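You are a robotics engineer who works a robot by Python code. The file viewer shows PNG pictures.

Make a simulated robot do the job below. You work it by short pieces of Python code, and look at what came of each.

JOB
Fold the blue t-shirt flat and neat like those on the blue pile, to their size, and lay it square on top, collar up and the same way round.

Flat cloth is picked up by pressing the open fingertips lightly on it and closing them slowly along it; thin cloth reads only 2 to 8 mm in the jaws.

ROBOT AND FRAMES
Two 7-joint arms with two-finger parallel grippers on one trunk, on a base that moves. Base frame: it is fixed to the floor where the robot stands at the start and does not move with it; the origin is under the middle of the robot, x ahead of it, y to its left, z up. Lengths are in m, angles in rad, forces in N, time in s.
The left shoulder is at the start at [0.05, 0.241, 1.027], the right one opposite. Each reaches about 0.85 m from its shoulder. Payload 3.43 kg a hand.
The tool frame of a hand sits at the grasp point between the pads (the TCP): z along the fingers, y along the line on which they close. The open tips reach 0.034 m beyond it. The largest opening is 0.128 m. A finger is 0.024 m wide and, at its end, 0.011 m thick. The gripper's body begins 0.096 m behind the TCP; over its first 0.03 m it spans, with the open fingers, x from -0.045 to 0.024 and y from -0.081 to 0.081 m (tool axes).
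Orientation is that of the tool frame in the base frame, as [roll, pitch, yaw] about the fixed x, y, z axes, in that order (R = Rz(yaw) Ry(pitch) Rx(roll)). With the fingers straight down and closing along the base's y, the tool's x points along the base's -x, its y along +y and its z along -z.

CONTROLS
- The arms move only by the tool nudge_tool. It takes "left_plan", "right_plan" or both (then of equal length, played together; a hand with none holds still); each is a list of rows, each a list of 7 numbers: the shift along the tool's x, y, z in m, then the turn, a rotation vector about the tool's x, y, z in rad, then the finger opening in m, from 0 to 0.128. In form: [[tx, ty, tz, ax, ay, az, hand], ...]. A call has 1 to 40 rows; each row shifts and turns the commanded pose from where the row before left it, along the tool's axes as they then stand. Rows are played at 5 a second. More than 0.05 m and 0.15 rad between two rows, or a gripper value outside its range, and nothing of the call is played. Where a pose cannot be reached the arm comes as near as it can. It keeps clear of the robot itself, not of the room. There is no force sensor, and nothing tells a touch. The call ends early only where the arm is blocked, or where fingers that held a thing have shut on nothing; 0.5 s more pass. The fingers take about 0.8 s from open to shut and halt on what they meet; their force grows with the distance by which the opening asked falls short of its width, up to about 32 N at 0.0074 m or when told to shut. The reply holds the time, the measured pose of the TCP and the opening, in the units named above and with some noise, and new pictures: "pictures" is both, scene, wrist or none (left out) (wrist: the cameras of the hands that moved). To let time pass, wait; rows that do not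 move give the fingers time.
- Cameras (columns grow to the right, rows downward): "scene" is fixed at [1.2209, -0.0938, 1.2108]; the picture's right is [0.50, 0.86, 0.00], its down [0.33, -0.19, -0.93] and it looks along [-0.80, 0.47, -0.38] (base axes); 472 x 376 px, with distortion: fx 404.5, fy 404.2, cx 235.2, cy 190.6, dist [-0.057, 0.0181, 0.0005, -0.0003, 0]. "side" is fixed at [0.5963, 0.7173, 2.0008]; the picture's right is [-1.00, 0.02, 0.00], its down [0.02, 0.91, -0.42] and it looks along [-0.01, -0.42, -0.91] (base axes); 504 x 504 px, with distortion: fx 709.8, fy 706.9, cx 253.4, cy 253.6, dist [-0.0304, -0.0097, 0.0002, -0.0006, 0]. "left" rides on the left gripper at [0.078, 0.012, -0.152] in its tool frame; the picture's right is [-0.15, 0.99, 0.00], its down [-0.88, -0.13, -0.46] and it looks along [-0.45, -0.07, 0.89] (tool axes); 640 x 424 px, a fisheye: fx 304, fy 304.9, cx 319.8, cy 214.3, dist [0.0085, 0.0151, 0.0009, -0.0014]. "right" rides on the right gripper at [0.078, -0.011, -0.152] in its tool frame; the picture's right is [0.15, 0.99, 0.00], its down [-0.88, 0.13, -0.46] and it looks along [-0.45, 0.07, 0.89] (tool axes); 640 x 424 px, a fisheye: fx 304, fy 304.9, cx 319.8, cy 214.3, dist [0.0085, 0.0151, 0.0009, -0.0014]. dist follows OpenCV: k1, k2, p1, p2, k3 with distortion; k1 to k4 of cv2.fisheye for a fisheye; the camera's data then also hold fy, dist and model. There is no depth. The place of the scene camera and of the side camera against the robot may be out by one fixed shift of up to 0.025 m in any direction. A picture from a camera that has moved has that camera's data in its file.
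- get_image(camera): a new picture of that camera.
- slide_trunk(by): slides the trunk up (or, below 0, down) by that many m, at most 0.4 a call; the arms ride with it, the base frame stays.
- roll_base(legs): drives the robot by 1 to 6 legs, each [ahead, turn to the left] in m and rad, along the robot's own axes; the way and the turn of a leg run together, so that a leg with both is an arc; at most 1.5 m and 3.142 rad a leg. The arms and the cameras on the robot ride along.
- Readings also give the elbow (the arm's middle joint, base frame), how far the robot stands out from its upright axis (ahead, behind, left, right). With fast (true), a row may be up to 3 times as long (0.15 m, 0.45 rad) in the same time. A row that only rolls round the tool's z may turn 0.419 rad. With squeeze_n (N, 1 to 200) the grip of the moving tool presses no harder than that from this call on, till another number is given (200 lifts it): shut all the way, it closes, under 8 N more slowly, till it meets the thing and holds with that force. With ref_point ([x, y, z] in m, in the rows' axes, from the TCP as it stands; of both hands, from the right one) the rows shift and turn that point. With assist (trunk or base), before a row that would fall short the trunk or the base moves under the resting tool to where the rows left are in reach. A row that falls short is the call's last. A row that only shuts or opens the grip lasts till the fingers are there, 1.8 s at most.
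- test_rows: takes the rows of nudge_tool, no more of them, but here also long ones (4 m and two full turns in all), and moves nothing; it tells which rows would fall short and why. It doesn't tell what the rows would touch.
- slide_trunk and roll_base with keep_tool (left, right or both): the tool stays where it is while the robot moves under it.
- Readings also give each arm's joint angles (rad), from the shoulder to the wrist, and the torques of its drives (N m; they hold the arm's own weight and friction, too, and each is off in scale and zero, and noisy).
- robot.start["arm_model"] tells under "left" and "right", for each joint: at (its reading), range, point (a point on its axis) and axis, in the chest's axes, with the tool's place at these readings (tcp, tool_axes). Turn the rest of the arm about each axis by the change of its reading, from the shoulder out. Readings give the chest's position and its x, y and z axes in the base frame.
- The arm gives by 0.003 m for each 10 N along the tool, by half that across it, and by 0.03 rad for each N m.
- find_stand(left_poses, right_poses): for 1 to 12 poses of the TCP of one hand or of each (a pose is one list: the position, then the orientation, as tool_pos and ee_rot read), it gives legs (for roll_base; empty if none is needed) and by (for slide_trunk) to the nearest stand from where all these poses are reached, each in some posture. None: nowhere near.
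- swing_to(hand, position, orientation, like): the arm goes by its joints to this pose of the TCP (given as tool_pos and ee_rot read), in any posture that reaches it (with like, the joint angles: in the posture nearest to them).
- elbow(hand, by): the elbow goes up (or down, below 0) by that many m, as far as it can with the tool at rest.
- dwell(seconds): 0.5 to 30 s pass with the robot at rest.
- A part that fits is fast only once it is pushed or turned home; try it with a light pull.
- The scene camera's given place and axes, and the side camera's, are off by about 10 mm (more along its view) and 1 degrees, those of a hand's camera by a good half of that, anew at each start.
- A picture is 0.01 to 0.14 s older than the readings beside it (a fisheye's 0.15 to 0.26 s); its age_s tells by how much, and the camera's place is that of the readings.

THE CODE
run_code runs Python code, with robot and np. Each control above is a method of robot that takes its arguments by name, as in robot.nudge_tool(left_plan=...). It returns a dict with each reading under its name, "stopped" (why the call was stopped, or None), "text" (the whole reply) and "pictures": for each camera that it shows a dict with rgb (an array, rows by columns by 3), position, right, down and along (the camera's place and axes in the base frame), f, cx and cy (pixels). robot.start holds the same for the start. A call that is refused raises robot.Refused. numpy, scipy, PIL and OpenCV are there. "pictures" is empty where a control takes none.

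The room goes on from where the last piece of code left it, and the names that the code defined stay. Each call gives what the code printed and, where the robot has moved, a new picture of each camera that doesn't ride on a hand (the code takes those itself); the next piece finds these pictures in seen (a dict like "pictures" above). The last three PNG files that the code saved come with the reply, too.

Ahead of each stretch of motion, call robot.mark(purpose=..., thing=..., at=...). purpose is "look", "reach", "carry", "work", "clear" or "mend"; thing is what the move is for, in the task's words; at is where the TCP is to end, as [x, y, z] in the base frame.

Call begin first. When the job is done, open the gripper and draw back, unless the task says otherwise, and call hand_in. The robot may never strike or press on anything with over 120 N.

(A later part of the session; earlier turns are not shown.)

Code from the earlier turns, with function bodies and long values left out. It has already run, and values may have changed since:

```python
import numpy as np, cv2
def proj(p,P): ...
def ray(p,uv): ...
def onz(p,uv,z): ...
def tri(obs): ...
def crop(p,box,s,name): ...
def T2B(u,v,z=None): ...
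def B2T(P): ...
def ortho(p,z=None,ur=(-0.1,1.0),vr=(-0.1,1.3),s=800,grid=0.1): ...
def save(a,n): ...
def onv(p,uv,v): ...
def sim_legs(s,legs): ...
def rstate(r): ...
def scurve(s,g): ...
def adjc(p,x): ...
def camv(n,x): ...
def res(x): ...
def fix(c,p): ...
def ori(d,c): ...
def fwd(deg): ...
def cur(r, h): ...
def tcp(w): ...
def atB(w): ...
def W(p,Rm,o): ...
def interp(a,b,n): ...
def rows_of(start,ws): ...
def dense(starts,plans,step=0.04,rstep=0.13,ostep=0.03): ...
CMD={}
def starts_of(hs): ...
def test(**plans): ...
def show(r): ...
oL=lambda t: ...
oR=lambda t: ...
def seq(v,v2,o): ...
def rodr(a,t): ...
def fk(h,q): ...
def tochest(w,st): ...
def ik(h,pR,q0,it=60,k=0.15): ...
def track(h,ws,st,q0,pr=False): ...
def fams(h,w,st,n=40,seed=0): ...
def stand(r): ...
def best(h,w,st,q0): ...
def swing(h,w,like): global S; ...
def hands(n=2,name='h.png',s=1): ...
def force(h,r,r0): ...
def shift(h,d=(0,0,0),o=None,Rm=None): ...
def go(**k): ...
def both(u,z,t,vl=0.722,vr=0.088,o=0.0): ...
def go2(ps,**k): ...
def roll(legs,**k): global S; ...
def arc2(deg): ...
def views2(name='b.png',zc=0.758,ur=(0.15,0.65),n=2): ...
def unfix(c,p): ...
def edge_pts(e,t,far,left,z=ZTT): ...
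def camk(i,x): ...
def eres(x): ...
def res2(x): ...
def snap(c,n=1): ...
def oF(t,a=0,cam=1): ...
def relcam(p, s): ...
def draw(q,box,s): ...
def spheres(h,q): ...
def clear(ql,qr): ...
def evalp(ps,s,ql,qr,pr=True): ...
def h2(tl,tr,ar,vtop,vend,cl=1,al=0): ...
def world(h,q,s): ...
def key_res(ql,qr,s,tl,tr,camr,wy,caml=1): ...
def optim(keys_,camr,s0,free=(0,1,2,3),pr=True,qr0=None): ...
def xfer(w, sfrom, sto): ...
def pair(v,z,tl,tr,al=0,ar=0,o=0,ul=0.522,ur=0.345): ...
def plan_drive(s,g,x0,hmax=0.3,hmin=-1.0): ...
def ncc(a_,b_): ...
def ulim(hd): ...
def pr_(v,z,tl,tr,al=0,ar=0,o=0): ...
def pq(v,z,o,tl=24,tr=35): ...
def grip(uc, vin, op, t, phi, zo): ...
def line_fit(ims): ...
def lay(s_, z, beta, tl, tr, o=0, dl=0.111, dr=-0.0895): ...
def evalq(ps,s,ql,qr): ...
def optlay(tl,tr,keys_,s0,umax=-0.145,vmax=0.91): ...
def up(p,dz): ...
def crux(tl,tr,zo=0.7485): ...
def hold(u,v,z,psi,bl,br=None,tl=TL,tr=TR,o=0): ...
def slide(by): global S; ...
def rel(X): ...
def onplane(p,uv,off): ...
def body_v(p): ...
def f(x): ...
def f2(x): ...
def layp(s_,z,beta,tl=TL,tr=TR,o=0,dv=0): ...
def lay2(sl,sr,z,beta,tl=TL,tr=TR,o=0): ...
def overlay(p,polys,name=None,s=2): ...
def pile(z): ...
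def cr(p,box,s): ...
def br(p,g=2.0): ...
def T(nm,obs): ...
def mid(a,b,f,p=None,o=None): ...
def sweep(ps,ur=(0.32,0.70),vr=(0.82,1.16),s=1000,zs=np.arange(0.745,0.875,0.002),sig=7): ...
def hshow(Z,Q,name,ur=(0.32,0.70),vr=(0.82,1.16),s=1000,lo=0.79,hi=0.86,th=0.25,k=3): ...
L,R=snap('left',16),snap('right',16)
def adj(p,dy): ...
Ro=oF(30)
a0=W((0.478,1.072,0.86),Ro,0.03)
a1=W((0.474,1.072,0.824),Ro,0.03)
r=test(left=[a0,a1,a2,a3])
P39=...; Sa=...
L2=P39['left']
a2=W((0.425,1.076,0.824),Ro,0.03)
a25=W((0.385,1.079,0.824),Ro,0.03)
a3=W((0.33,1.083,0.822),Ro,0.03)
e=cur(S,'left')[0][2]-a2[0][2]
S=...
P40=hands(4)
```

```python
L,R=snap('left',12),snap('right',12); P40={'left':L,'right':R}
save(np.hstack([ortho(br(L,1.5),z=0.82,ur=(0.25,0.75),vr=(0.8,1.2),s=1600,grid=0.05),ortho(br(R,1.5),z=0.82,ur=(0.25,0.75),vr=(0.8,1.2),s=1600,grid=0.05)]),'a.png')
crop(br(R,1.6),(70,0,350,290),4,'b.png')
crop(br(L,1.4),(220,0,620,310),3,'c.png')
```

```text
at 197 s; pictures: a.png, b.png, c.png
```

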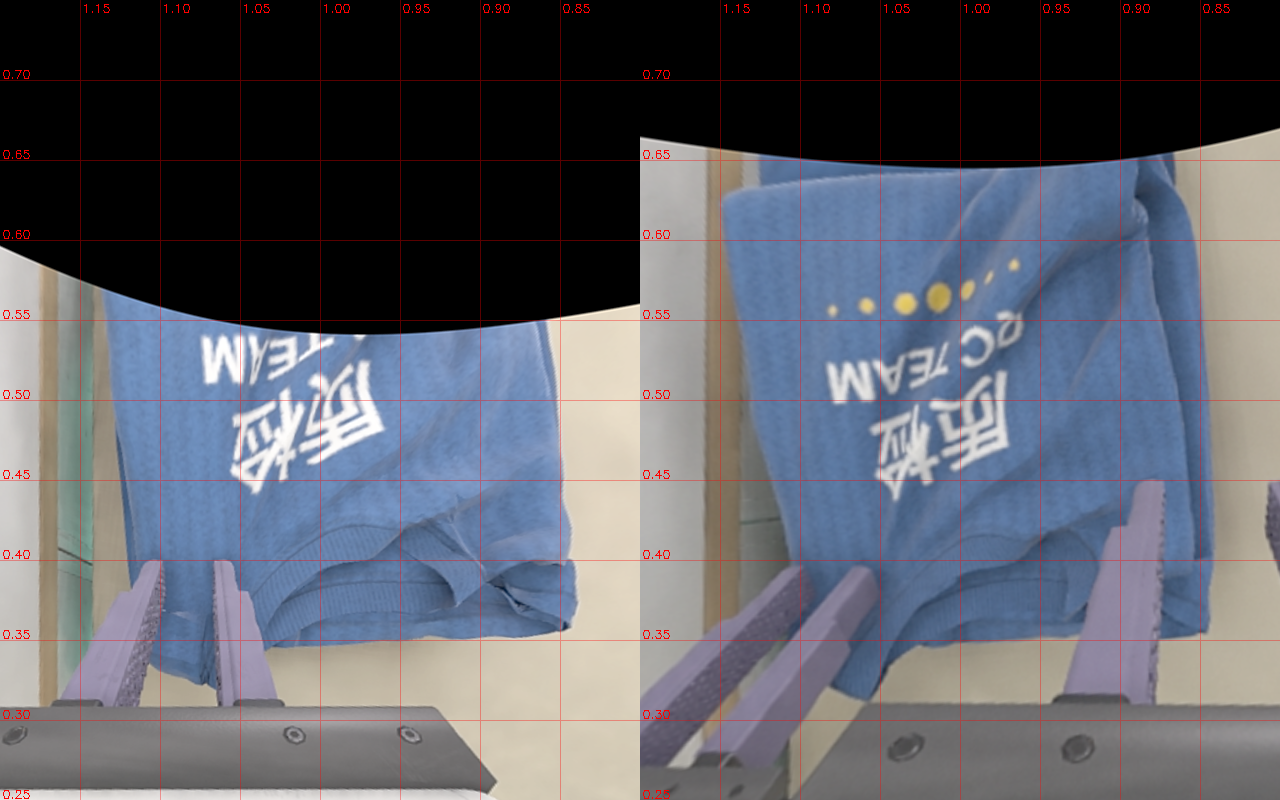

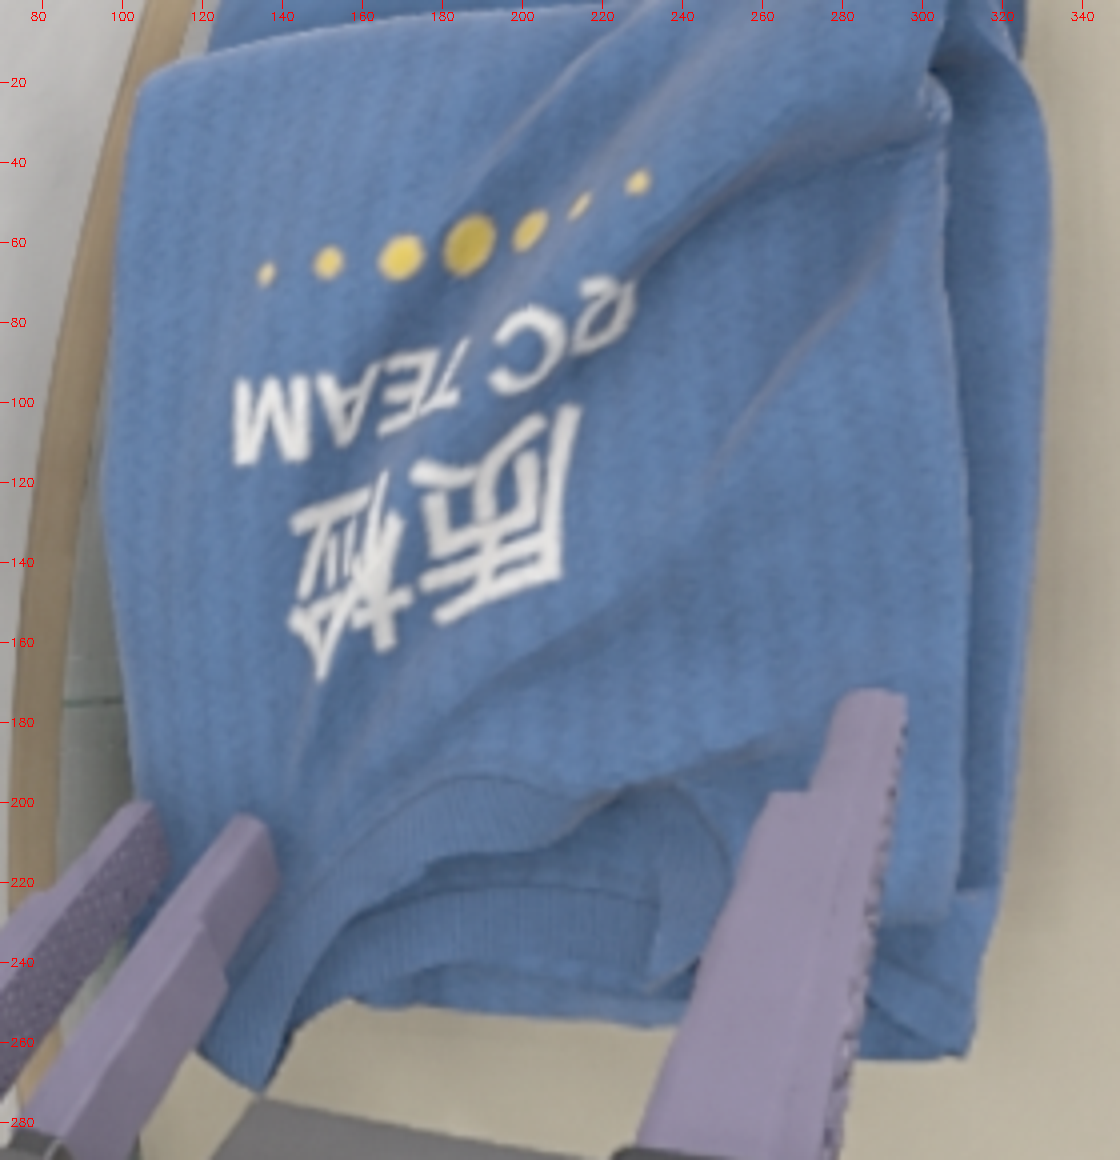

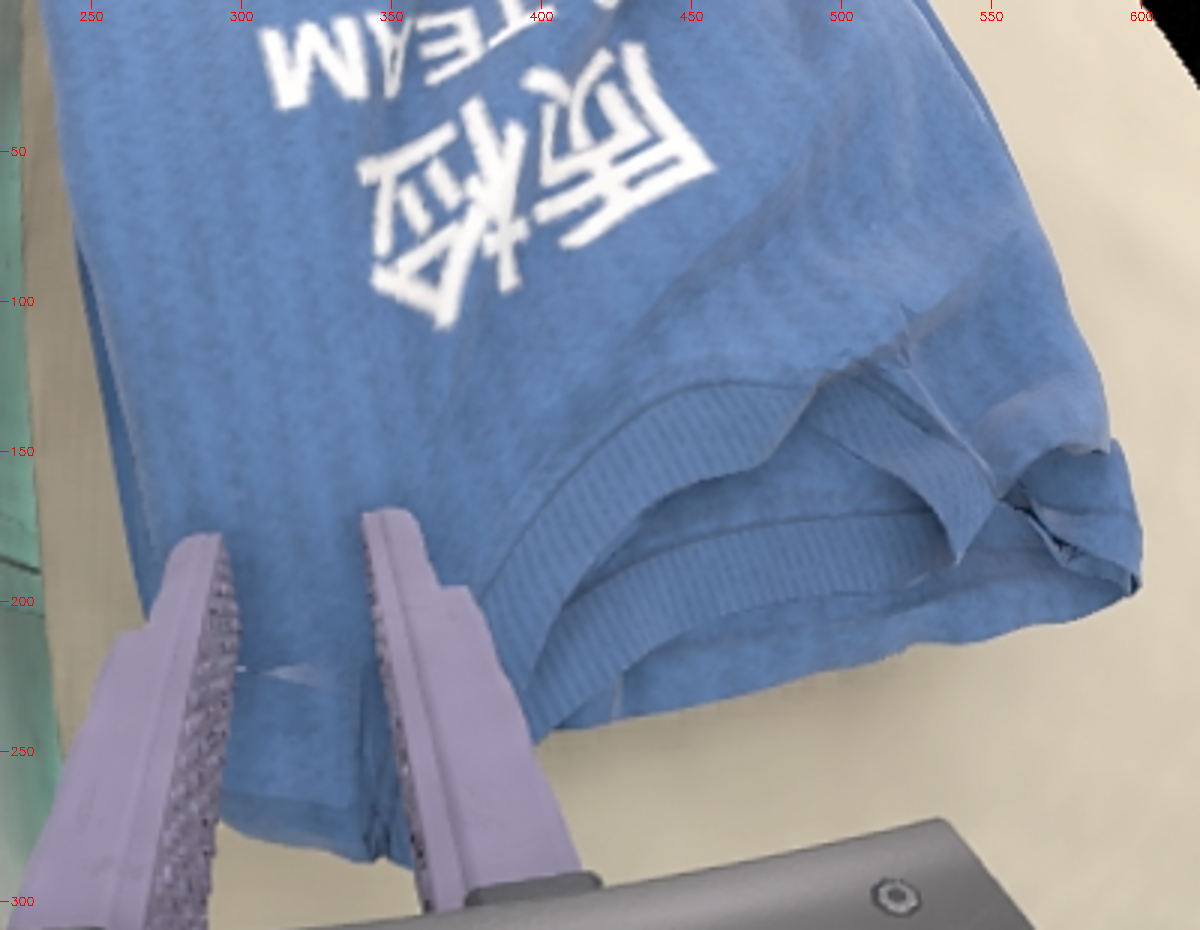

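```python
RoL=oF(30); RoR=oF(35,30)
l0=shift('left',(0.002,0,0.04)); l1=W((0.555,1.083,0.885),RoL,0.03)
r1=W((0.60,0.915,0.895),RoR,0.02); r0=mid(CMD['right'],r1,0.2)
r=test(left=[l0,l1],right=[r0,r1])
evalq([(l0,r0),(l1,r1),(W((0.555,1.083,0.825),RoL,0.03),W((0.615,0.93,0.825),RoR,0.02)),(W((0.625,1.083,0.825),RoL,0.03),W((0.66,0.905,0.825),RoR,0.02))],stand(S),np.array(S['left_joint angles']),np.array(S['right_joint angles']))
```

```text
every row is in reach
   L [0.39 1.08 0.86] e0.000 m0.46 q4 2.05 q7 -1.80 | R e0.000 m0.49 q4 1.37 q7 0.99 | clear 0.097
        left elbow [0.13 1.35 1.15] [ 1.9  0.8 -1.9  2.1  1.2 -1.2 -1.8] [ 1.7  0.3 -1.4  1.4 -1.9  1.5  1. ]
   L [0.56 1.08 0.88] e0.000 m0.69 q4 1.26 q7 -2.32 | R e0.000 m0.47 q4 0.77 q7 0.22 | clear 0.040
        left elbow [0.18 1.27 1.13] [ 1.7  0.5 -1.7  1.3  1.4 -1.1 -2.3] [ 1.6  0.1 -1.4  0.8 -1.8  1.1  0.2]
   L [0.56 1.08 0.82] e0.000 m0.73 q4 1.26 q7 -2.28 | R e0.000 m0.33 q4 0.51 q7 0.09 | clear 0.029
        left elbow [0.19 1.27 1.09] [ 1.6  0.5 -1.7  1.3  1.2 -1.1 -2.3] [ 1.5 -0.1 -1.5  0.5 -1.8  0.9  0.1]
   L [0.62 1.08 0.82] e0.000 m0.39 q4 0.70 q7 -2.62 | R e0.032 m0.00 q4 0.03 q7 -0.29 | clear 0.058
        left elbow [0.21 1.19 1.08] [ 1.5  0.2 -1.6  0.7  1.4 -1.  -2.6] [ 1.5 -0.2 -1.4  0.  -1.6  0.9 -0.3]
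at 197 s; pictures: scene, side
```

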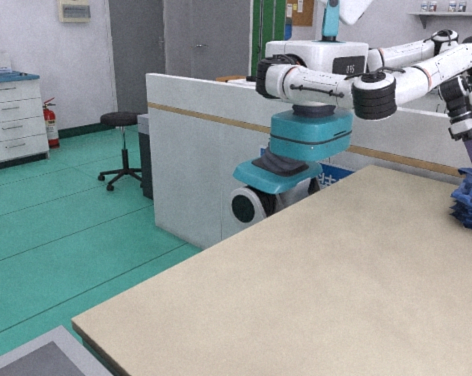

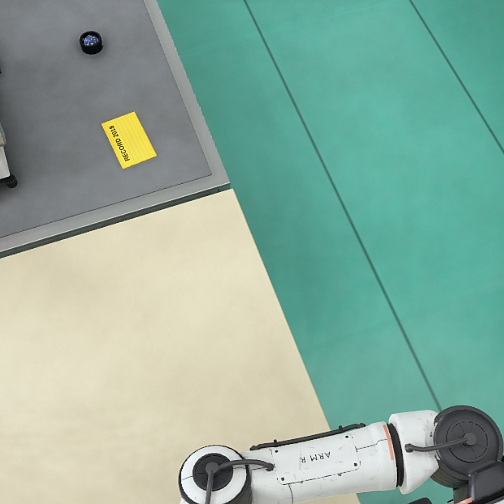

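```python
for tl_,tr_,az in [(40,50,25),(42,55,22)]:
    RoL=oF(tl_); RoR=oF(tr_,az); print(tl_,tr_,az)
    evalq([(W((0.555,1.083,0.885),RoL,0.03),W((0.60,0.915,0.885),RoR,0.02)),(W((0.555,1.083,0.828),RoL,0.03),W((0.615,0.93,0.828),RoR,0.02)),(W((0.635,1.083,0.828),RoL,0.03),W((0.67,0.905,0.828),RoR,0.02))],stand(S),np.array(S['left_joint angles']),np.array(S['right_joint angles']))
```

```text
40 50 25
   L [0.56 1.08 0.88] e0.000 m0.70 q4 1.48 q7 -2.06 | R e0.000 m0.63 q4 1.19 q7 0.69 | clear 0.044
        left elbow [0.17 1.29 1.14] [ 1.8  0.6 -1.9  1.5  1.1 -1.  -2.1] [ 1.4  0.3 -1.5  1.2 -2.2  0.9  0.7]
   L [0.56 1.08 0.83] e0.000 m0.78 q4 1.46 q7 -2.03 | R e0.000 m0.57 q4 1.02 q7 0.72 | clear 0.033
        left elbow [0.17 1.29 1.09] [ 1.6  0.6 -1.8  1.5  1.  -1.  -2. ] [ 1.4  0.2 -1.6  1.  -2.2  0.7  0.7]
   L [0.64 1.08 0.83] e0.000 m0.65 q4 0.95 q7 -2.35 | R e0.000 m0.42 q4 0.57 q7 0.25 | clear 0.053
        left elbow [0.2  1.23 1.08] [ 1.5  0.4 -1.7  1.   1.1 -0.9 -2.4] [ 1.4  0.  -1.6  0.6 -1.9  0.6  0.3]
42 55 22
   L [0.56 1.08 0.88] e0.000 m0.70 q4 1.51 q7 -2.01 | R e0.000 m0.45 q4 1.28 q7 0.92 | clear 0.042
        left elbow [0.17 1.3  1.14] [ 1.8  0.6 -1.9  1.5  1.1 -1.  -2. ] [ 1.4  0.3 -1.5  1.3 -2.4  0.8  0.9]
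   L [0.56 1.08 0.83] e0.000 m0.78 q4 1.49 q7 -1.98 | R e0.000 m0.43 q4 1.10 q7 1.02 | clear 0.030
        left elbow [0.17 1.3  1.09] [ 1.6  0.6 -1.8  1.5  0.9 -1.  -2. ] [ 1.4  0.2 -1.7  1.1 -2.4  0.7  1. ]
   L [0.64 1.08 0.83] e0.000 m0.71 q4 1.01 q7 -2.29 | R e0.000 m0.48 q4 0.73 q7 0.65 | clear 0.051
        left elbow [0.2  1.24 1.07] [ 1.5  0.4 -1.7  1.   1.1 -0.9 -2.3] [ 1.4  0.1 -1.7  0.7 -2.1  0.5  0.7]
at 197 s; pictures: none, as the robot has not moved
```

```python
RoL=oF(42); RoR=oF(53,22)
l0=shift('left',(0.002,0,0.045)); l1=W((0.55,1.083,0.885),RoL,0.03)
r1=W((0.59,0.91,0.89),RoR,0.02); r0=mid(CMD['right'],r1,0.15)
r=test(left=[l0,l1],right=[r0,r1])
if 'every row' in r['text']:
    robot.mark(purpose='mend',thing='blue t-shirt',at=atB(l1))
    S=go(left=[l0,l1],right=[r0,r1],step=0.025)
    P41=hands(12); L,R=P41['left'],P41['right']
    save(np.hstack([ortho(br(L,1.5),z=0.825,ur=(0.3,0.8),vr=(0.8,1.2),s=1600,grid=0.05),ortho(br(R,1.5),z=0.825,ur=(0.3,0.8),vr=(0.8,1.2),s=1600,grid=0.05)]),'a.png')
```

```text
every row is in reach
t 199.0 stopped None base [-0.139  0.894  0.02 ] chest z 1.0911
left tip [0.5508 1.0833 0.8854] err mm [0.8 0.3 0.4] dir [ 0.667  0.002 -0.745] open 0.0293 elbow [0.17 1.29 1.17] 
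   q [1.902, 0.552, -2.077, 1.541, 1.161, -0.874, -1.929] tq [18.59, -0.58, 4.1, -2.77, -0.63, 0.49, -0.03]
right tip [0.589  0.9104 0.8905] err mm [-1.   0.4  0.5] dir [ 0.739  0.301 -0.603] open 0.0198 elbow [0.21 0.59 1.03] 
   q [1.337, 0.293, -1.328, 1.325, -2.438, 0.956, 0.789] tq [14.84, -0.43, 5.94, 1.43, -0.75, -0.56, -0.04]
at 199 s; pictures: scene, side, h.png, a.png
```

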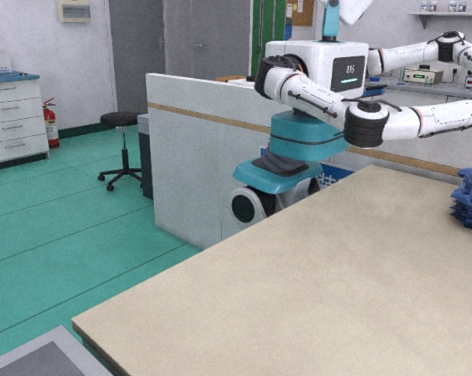

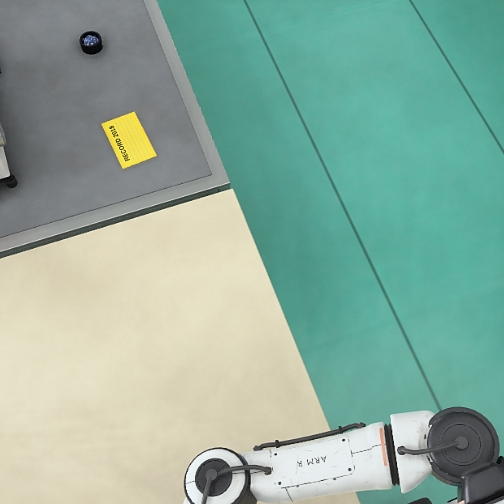

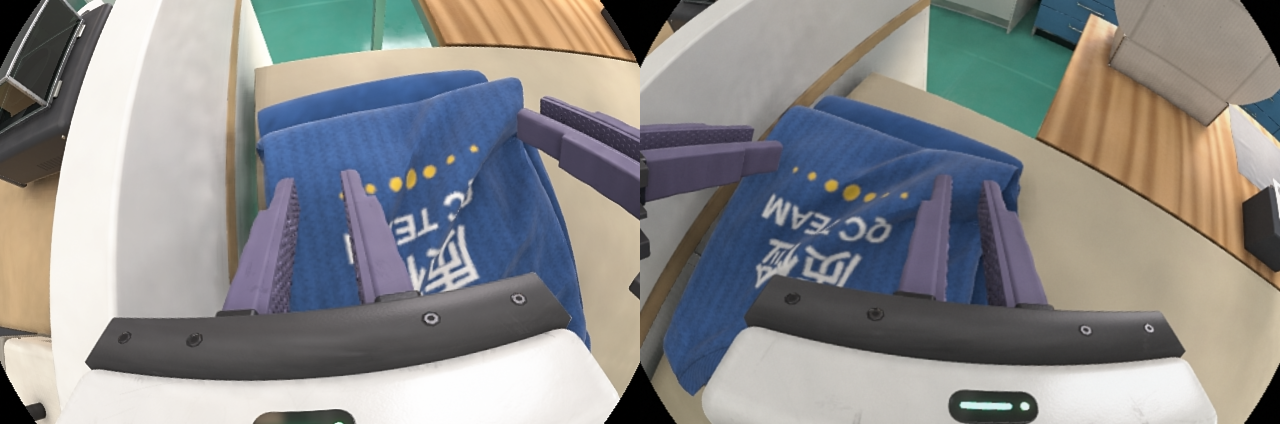

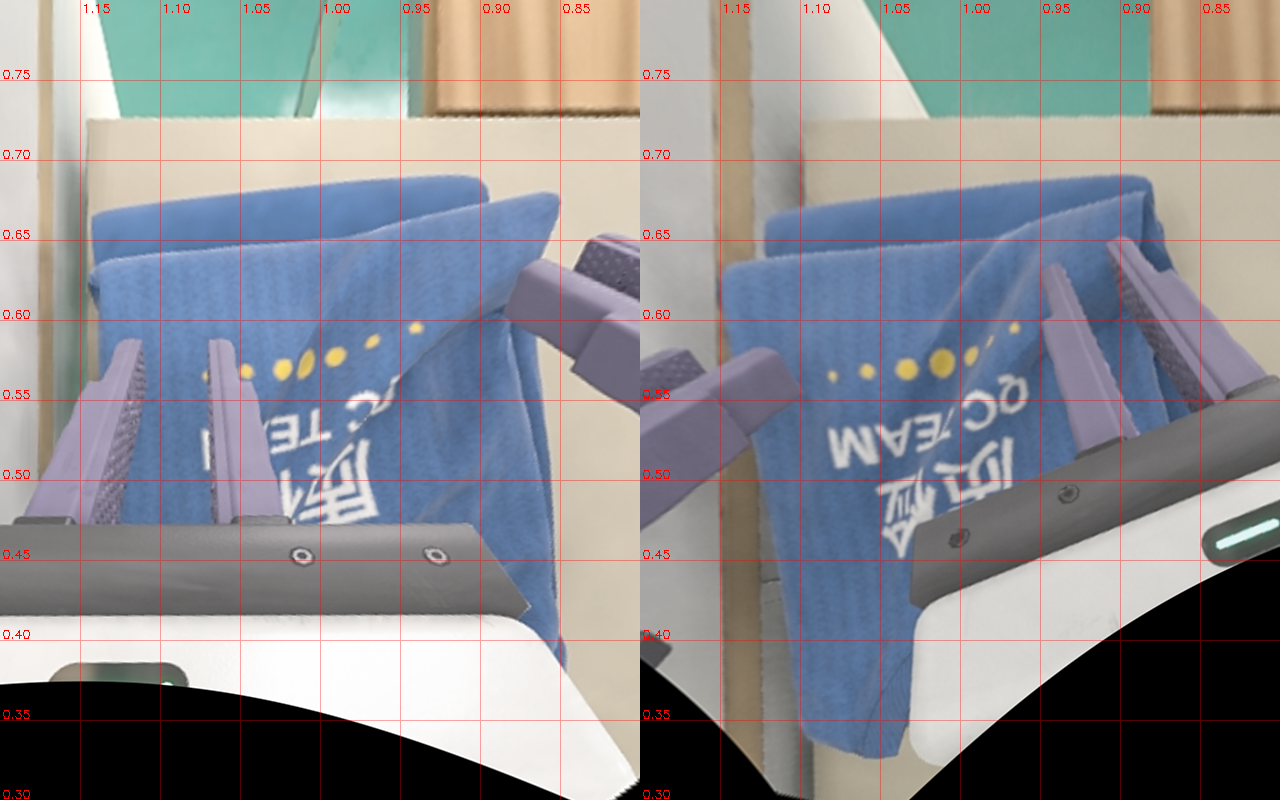

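```python
crop(br(L,1.4),(240,50,580,300),3,'b.png'); crop(br(R,1.6),(100,80,400,300),4,'c.png')
best=None
for du in (-0.003,-0.002,-0.001,0,0.001,0.002,0.003):
    Lq=dict(L); Lq['position']=L['position']+ (T2B(du,0,0)-T2B(0,0,0))
    Z,Q=sweep([Lq,R],ur=(0.48,0.72),vr=(0.84,1.16),zs=np.arange(0.785,0.875,0.002),sig=6)
    sc_=np.mean(Q[30:200,60:260]); print(du,sc_)
    if best is None or sc_>best[0]: best=(sc_,Z,Q,Lq)
hshow(best[1],best[2],'a.png',ur=(0.48,0.72),vr=(0.84,1.16),th=0.35)
```

```text
-0.003 0.53947675
-0.002 0.54567707
-0.001 0.5597197
0 0.5797036
0.001 0.5535387
0.002 0.49358606
0.003 0.43730435
at 199 s; pictures: b.png, c.png, a.png
```

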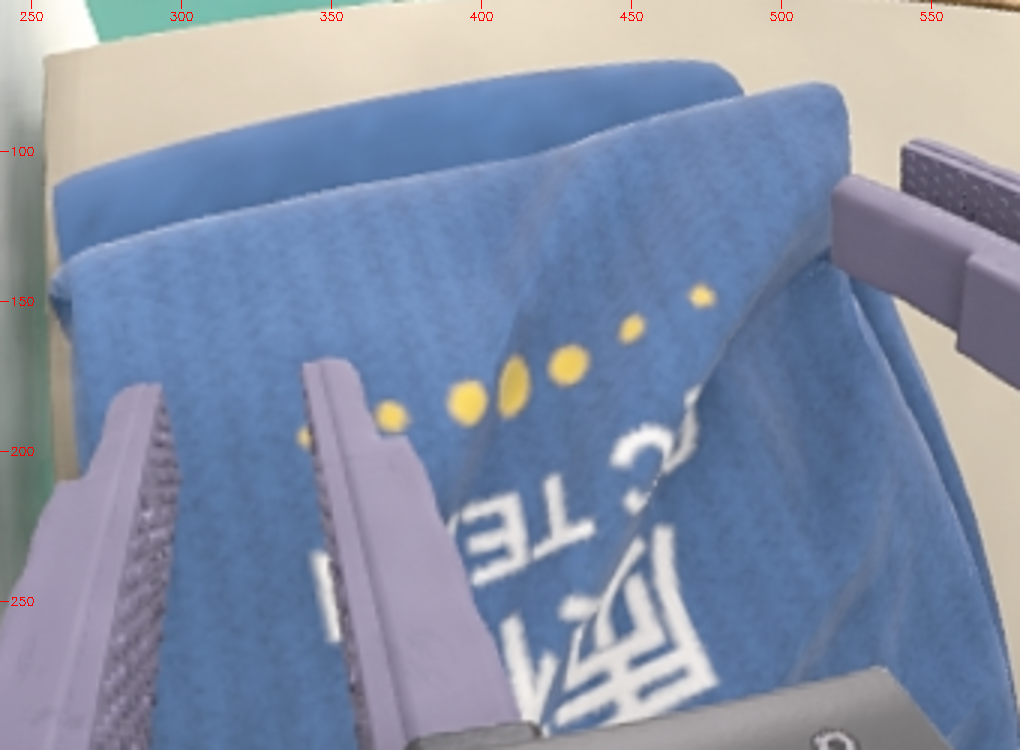

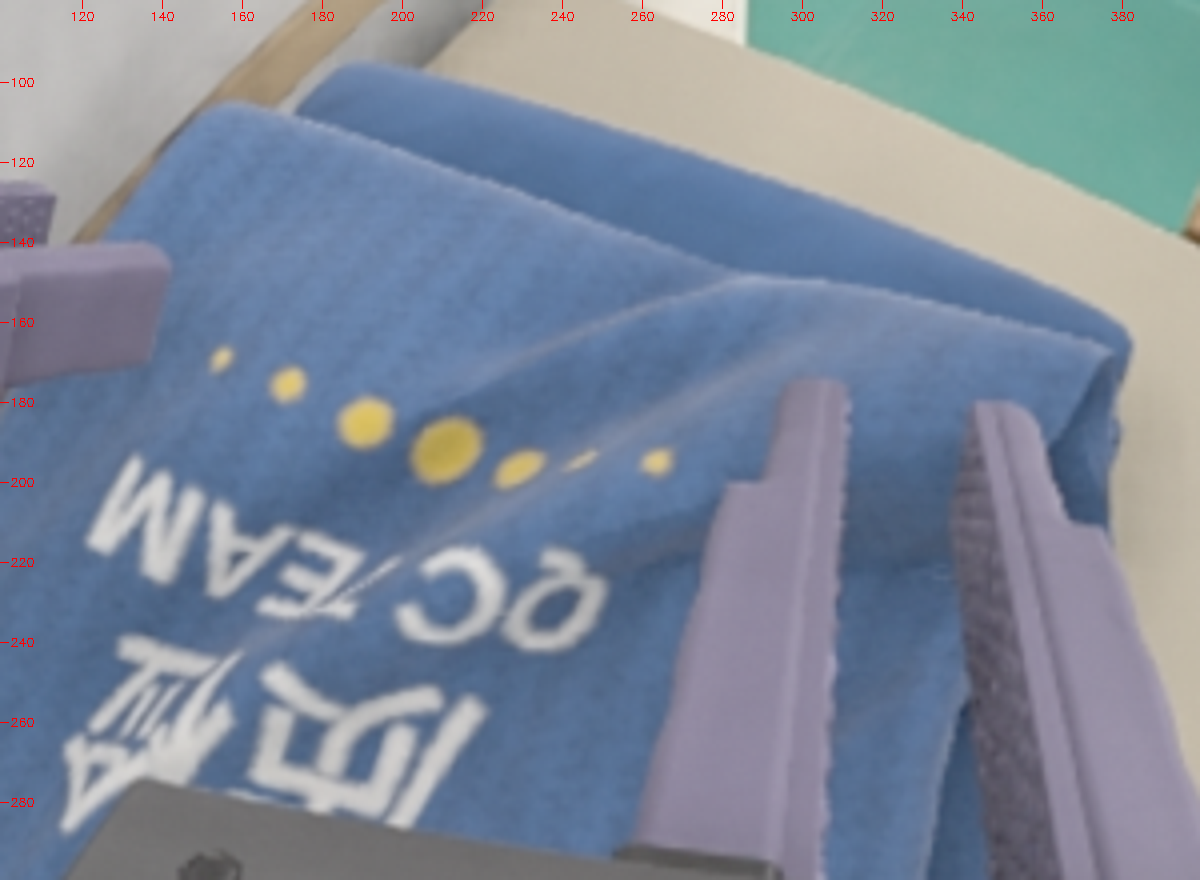

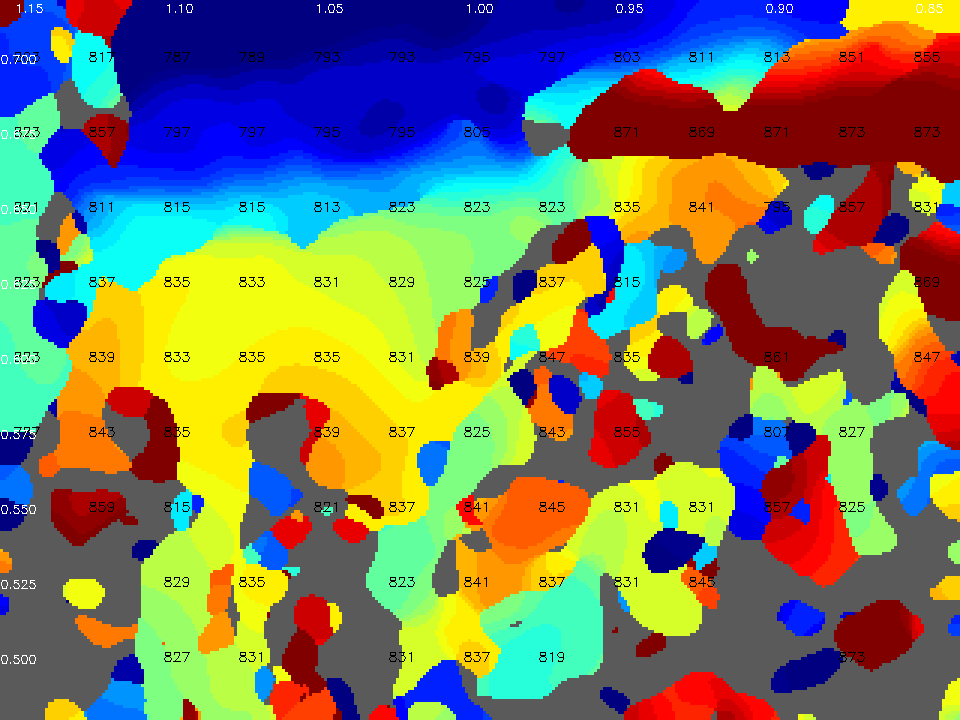

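```python
def lw(z,u=0.556,v=1.083): return W((u,v,z+0.008),RoL,0.03)
def rw(z,u=0.618,v=0.932): return W((u,v,z+0.0096),RoR,0.02)
robot.mark(purpose='mend',thing='blue t-shirt',at=atB(lw(0.823)))
zl=zr=0.833
S=go(left=[lw(0.86),lw(zl)],right=[rw(0.868,0.615,0.928),rw(zr)],step=0.015); S0=S
dl=dr=False
for i in range(5):
    if not dl: zl-=0.003
    if not dr: zr-=0.003
    S=go(left=[lw(zl)],right=[rw(zr)],quiet=True)
    fl,fr=force('left',S,S0),force('right',S,S0)
    el=cur(S,'left')[0][2]-CMD['left'][0][2]; er=cur(S,'right')[0][2]-CMD['right'][0][2]
    print(round(zl,3),fl.round(1),round(el*1000,1),'|',round(zr,3),fr.round(1),round(er*1000,1))
    dl=dl or fl[2]>2.5; dr=dr or fr[2]>2.5
    if dl and dr: break
P42=hands(3)
```

```text
t 200.6 stopped None base [-0.139  0.894  0.02 ] chest z 1.0903
left tip [0.5569 1.0833 0.8419] err mm [0.9 0.3 0.9] dir [ 0.669  0.001 -0.743] open 0.0293 elbow [0.18 1.28 1.15] 
   q [1.829, 0.524, -2.117, 1.503, 1.073, -0.806, -1.857] tq [18.56, -0.42, 3.79, -2.35, -0.6, 0.31, -0.03]
right tip [0.6179 0.9319 0.8429] err mm [-0.1 -0.1  0.3] dir [ 0.74   0.298 -0.603] open 0.0198 elbow [0.22 0.63 1.01] 
   q [1.288, 0.157, -1.353, 1.068, -2.468, 0.813, 0.74] tq [15.57, -1.6, 5.02, 2.04, -0.63, -0.61, -0.05]
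0.83 [-1.7  0.5  0.9] 0.7 | 0.83 [-3.2 -1.6  1.1] 0.1
0.827 [ 0.3  0.  -0.3] 0.8 | 0.827 [-0.1  0.  -0.3] 0.1
0.824 [-1.8  0.4  1.4] 1.1 | 0.824 [-2.3 -1.4  1.5] 0.7
0.821 [-1.2  0.5  2.5] 0.9 | 0.821 [0.9 0.6 1.6] 0.3
0.821 [0.2 0.  1.6] 0.8 | 0.818 [0.6 0.1 2.3] 0.3
at 204 s; pictures: scene, side, h.png
```

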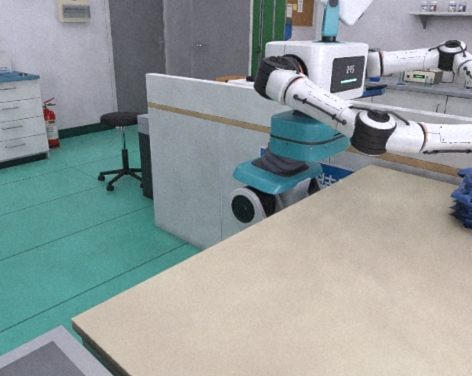

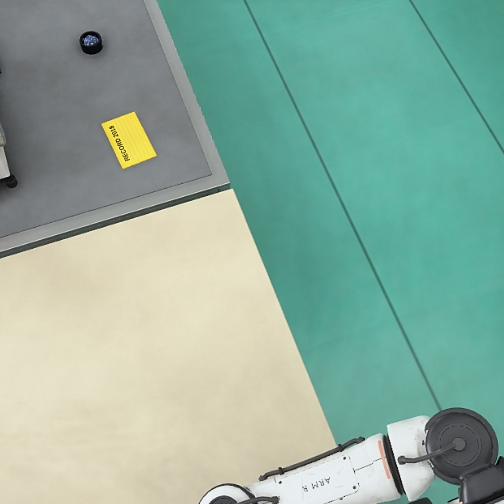

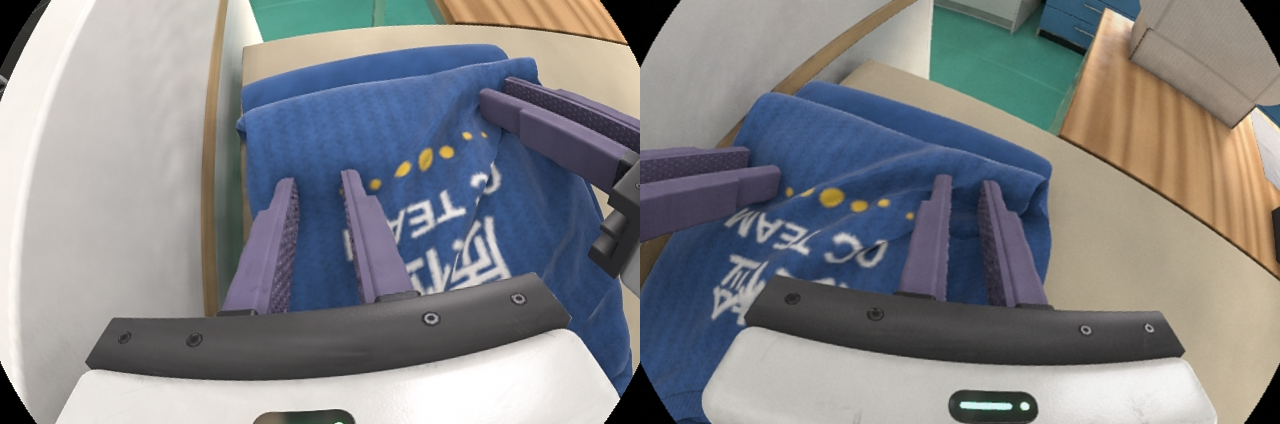

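```python
robot.mark(purpose='mend',thing='blue t-shirt',at=atB(lw(0.821,0.624)))
S=go(left=[lw(0.8205,0.592)],right=[rw(0.8175,0.645,0.922)],step=0.009)
P43=hands(6); L,R=P43['left'],P43['right']
print(force('left',S,S0).round(1),force('right',S,S0).round(1))
save(np.hstack([ortho(br(L,1.5),z=0.825,ur=(0.3,0.8),vr=(0.8,1.2),s=1600,grid=0.05),ortho(br(R,1.5),z=0.825,ur=(0.3,0.8),vr=(0.8,1.2),s=1600,grid=0.05)]),'a.png')
```

```text
t 205.7 stopped None base [-0.139  0.894  0.02 ] chest z 1.0903
left tip [0.5928 1.084  0.8293] err mm [0.8 1.  0.8] dir [ 0.668  0.001 -0.745] open 0.0293 elbow [0.19 1.26 1.13] 
   q [1.756, 0.445, -2.094, 1.295, 1.154, -0.749, -1.984] tq [19.04, -0.76, 3.49, -3.37, -0.44, 0.64, -0.1]
right tip [0.6444 0.9223 0.8273] err mm [-0.6  0.3  0.2] dir [ 0.738  0.301 -0.603] open 0.0198 elbow [0.22 0.65 1.01] 
   q [1.286, 0.099, -1.347, 0.874, -2.389, 0.707, 0.613] tq [15.42, -0.38, 4.04, 0.94, -0.56, -0.47, -0.1]
[-4.3  0.5  1.2] [-2.5  0.7  1.5]
at 206 s; pictures: scene, side, h.png, a.png
```

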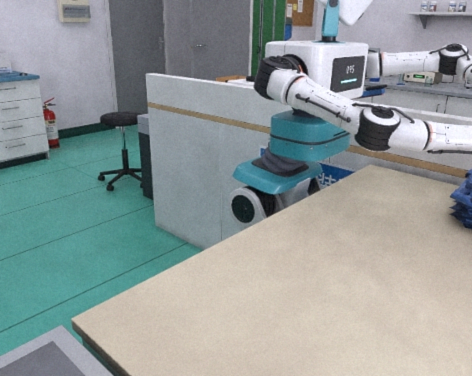

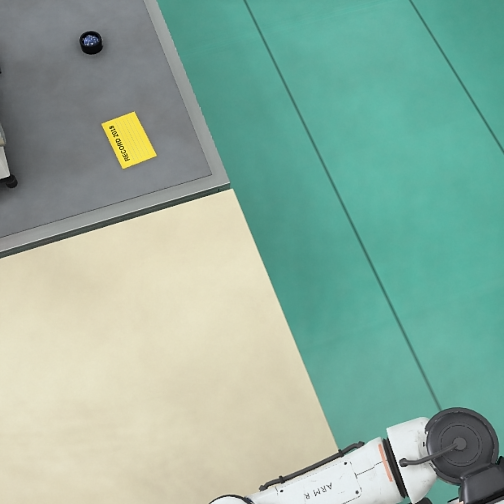

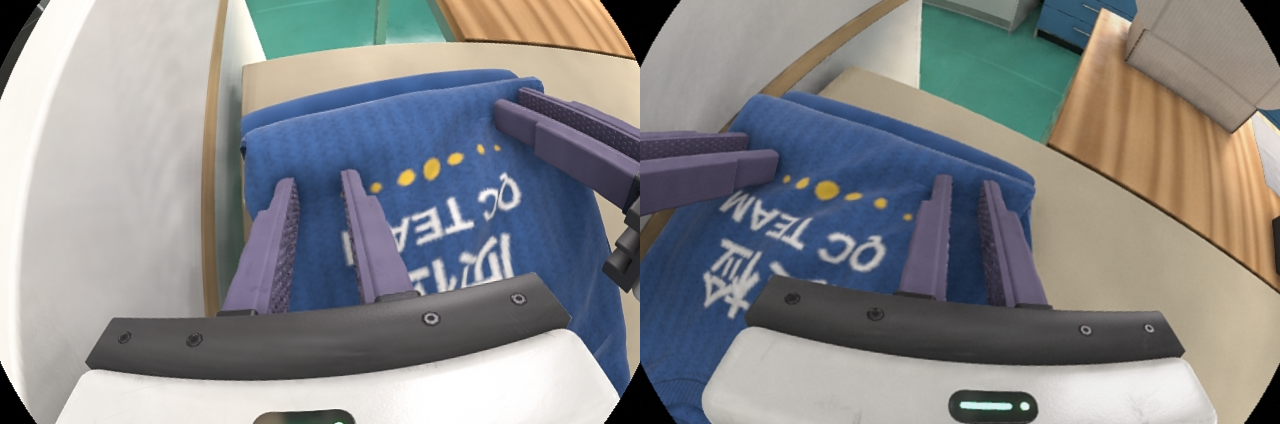

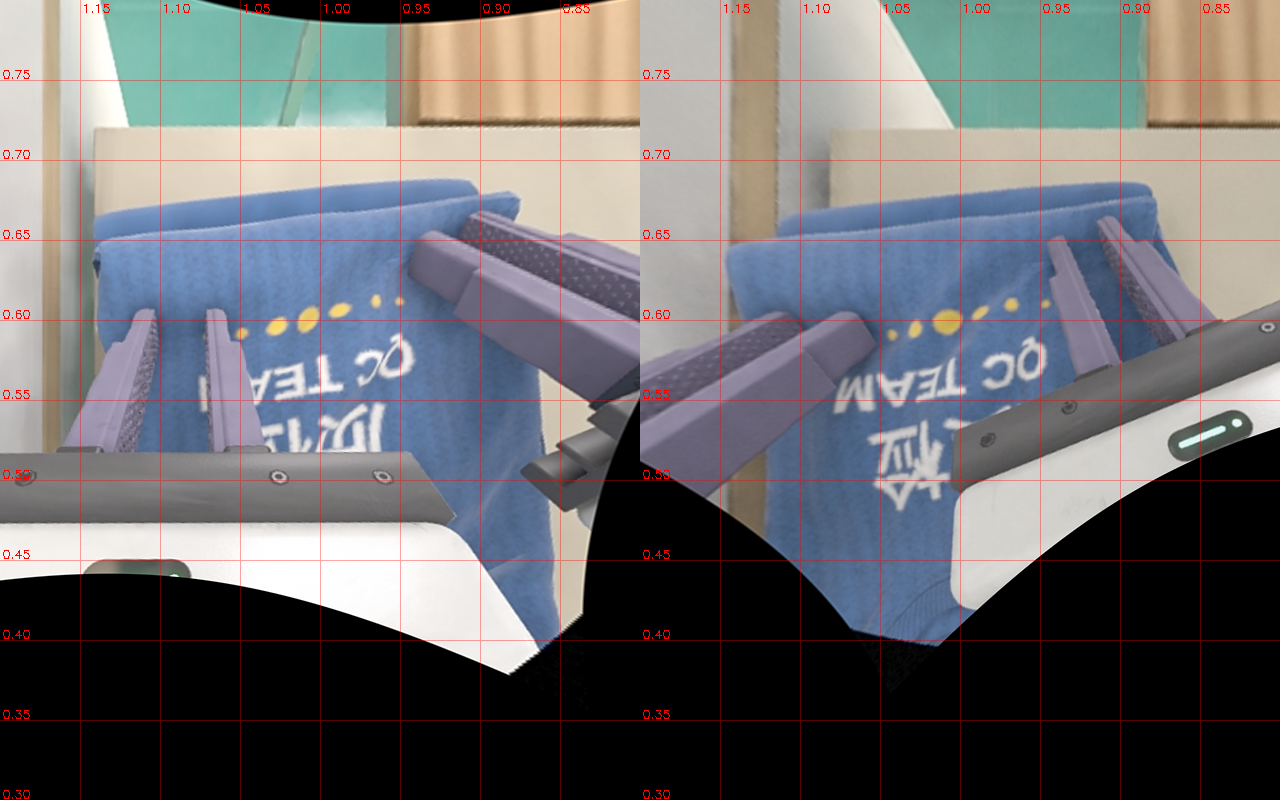

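```python
def marks(P_):
    out={}
    for c in P_:
        a=ortho(P_[c],z=0.825,ur=(0.5,0.76),vr=(0.84,1.18),s=2000,grid=0)
        out[c]=a
    return out
Sb=S
zl,zr=0.8145,0.8115
S=go(left=[lw(zl,0.593)],right=[rw(zr,0.645,0.922)],quiet=True)
print('press',force('left',S,S0).round(1),force('right',S,S0).round(1),[round((cur(S,h)[0][2]-CMD[h][0][2])*1000,1) for h in ('left','right')])
P44=hands(4)
S=go(left=[lw(zl,0.609)],right=[rw(zr,0.657,0.917)],step=0.006)
print('drag',force('left',S,S0).round(1),force('right',S,S0).round(1))
P45=hands(6); L,R=P45['left'],P45['right']
save(np.vstack([np.hstack([ortho(br(P_[c],1.5),z=0.82,ur=(0.52,0.74),vr=(0.84,1.18),s=1900,grid=0.02) for c in ('left','right')]) for P_ in (P44,P45)]),'a.png')
```

```text
press [-3.7  1.5  4.7] [-1.2  0.5  5.5] [np.float64(3.9), np.float64(3.7)]
t 207.5 stopped None base [-0.139  0.894  0.02 ] chest z 1.0903
left tip [0.6092 1.0826 0.8262] err mm [ 0.2 -0.4  3.7] dir [ 0.671 -0.001 -0.741] open 0.0293 elbow [0.2  1.25 1.12] 
   q [1.721, 0.405, -2.079, 1.194, 1.194, -0.724, -2.053] tq [16.74, -0.06, 2.33, -2.79, -0.35, 0.15, 0.01]
right tip [0.6559 0.9186 0.8248] err mm [-1.1  1.6  3.7] dir [ 0.742  0.304 -0.598] open 0.0198 elbow [0.22 0.66 1.01] 
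   q [1.29, 0.068, -1.34, 0.782, -2.342, 0.658, 0.543] tq [13.52, -0.01, 2.67, 0.01, -0.51, 0.29, -0.05]
drag [-2.9 -0.5  3.9] [-3.5  0.9  4.9]
at 208 s; pictures: scene, side, h.png, a.png
```

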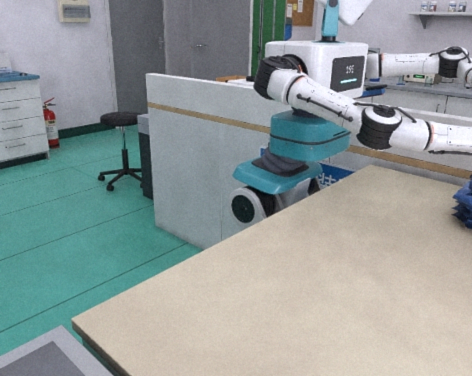

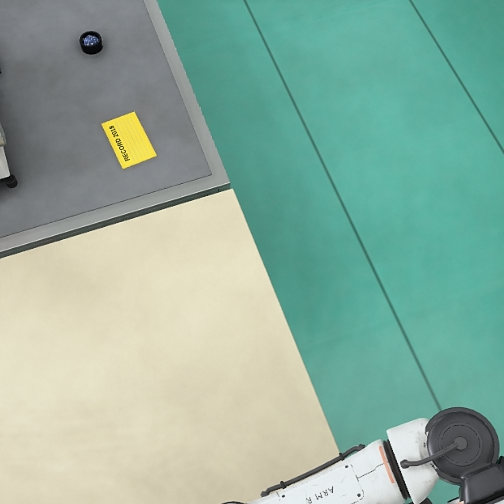

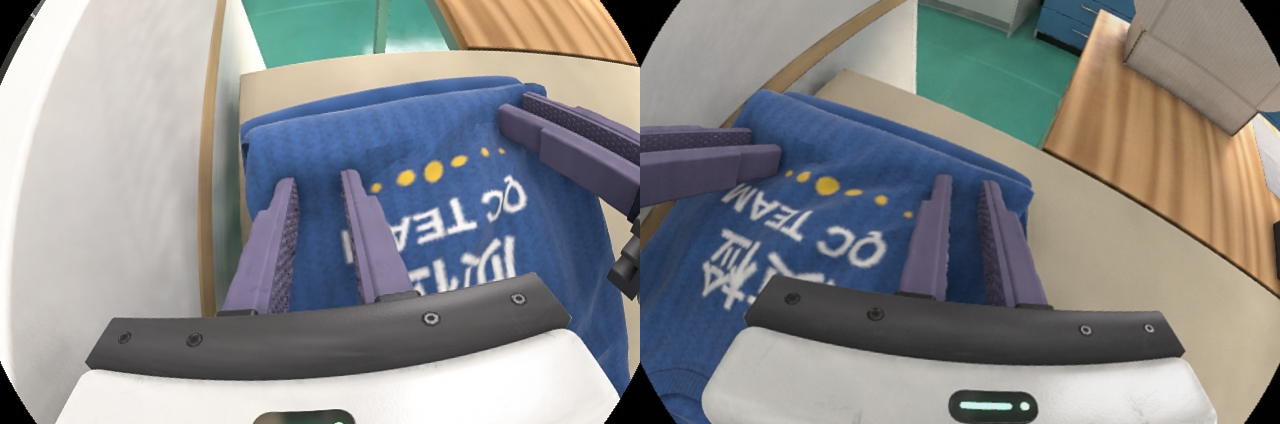

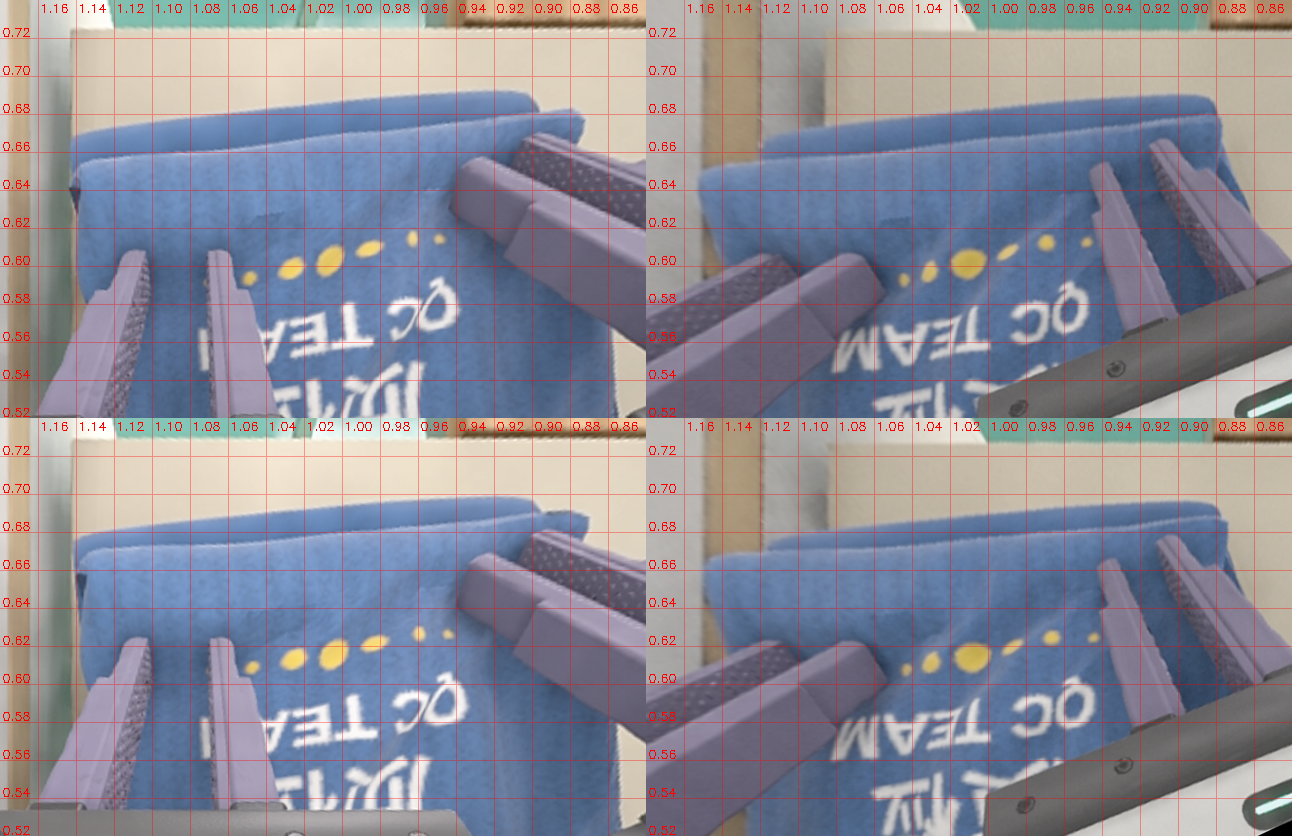

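```python
RoR2=oF(56,22)
def rw2(z,u,v,t): return W((u,v,z+0.012*np.sin(np.radians(t))),oF(t,22),0.02)
wl=lw(zl,0.633,1.085); wr=rw2(zr,0.681,0.919,55)
r=test(left=[wl],right=[wr])
if 'every row' in r['text']:
    S=go(left=[wl],right=[wr],step=0.006)
    print('drag',force('left',S,S0).round(1),force('right',S,S0).round(1))
    P46=hands(6); L,R=P46['left'],P46['right']
    save(np.vstack([np.hstack([ortho(br(P_[c],1.5),z=z_,ur=(0.54,0.76),vr=(0.84,1.18),s=1900,grid=0.02) for c in ('left','right')]) for P_,z_ in ((P46,0.82),(P46,0.792))]),'a.png')
```

```text
every row is in reach
t 209.4 stopped None base [-0.139  0.894  0.02 ] chest z 1.0922
left tip [0.6329 1.0846 0.8265] err mm [-0.1 -0.4  4. ] dir [ 0.671 -0.001 -0.741] open 0.0293 elbow [0.2  1.23 1.12] 
   q [1.682, 0.34, -2.066, 1.028, 1.299, -0.693, -2.187] tq [18.75, -0.54, 2.36, -3.35, -0.25, 0.31, -0.04]
right tip [0.6798 0.9202 0.8247] err mm [-1.2  1.2  3.4] dir [ 0.758  0.31  -0.574] open 0.0198 elbow [0.22 0.69 1.01] 
   q [1.302, -0.044, -1.312, 0.529, -2.234, 0.541, 0.367] tq [14.18, -0.74, 1.73, 0.67, -0.4, -0.02, -0.05]
drag [-3.4 -0.4  1.6] [-2.4  0.4  3.7]
at 210 s; pictures: scene, side, h.png, a.png
```

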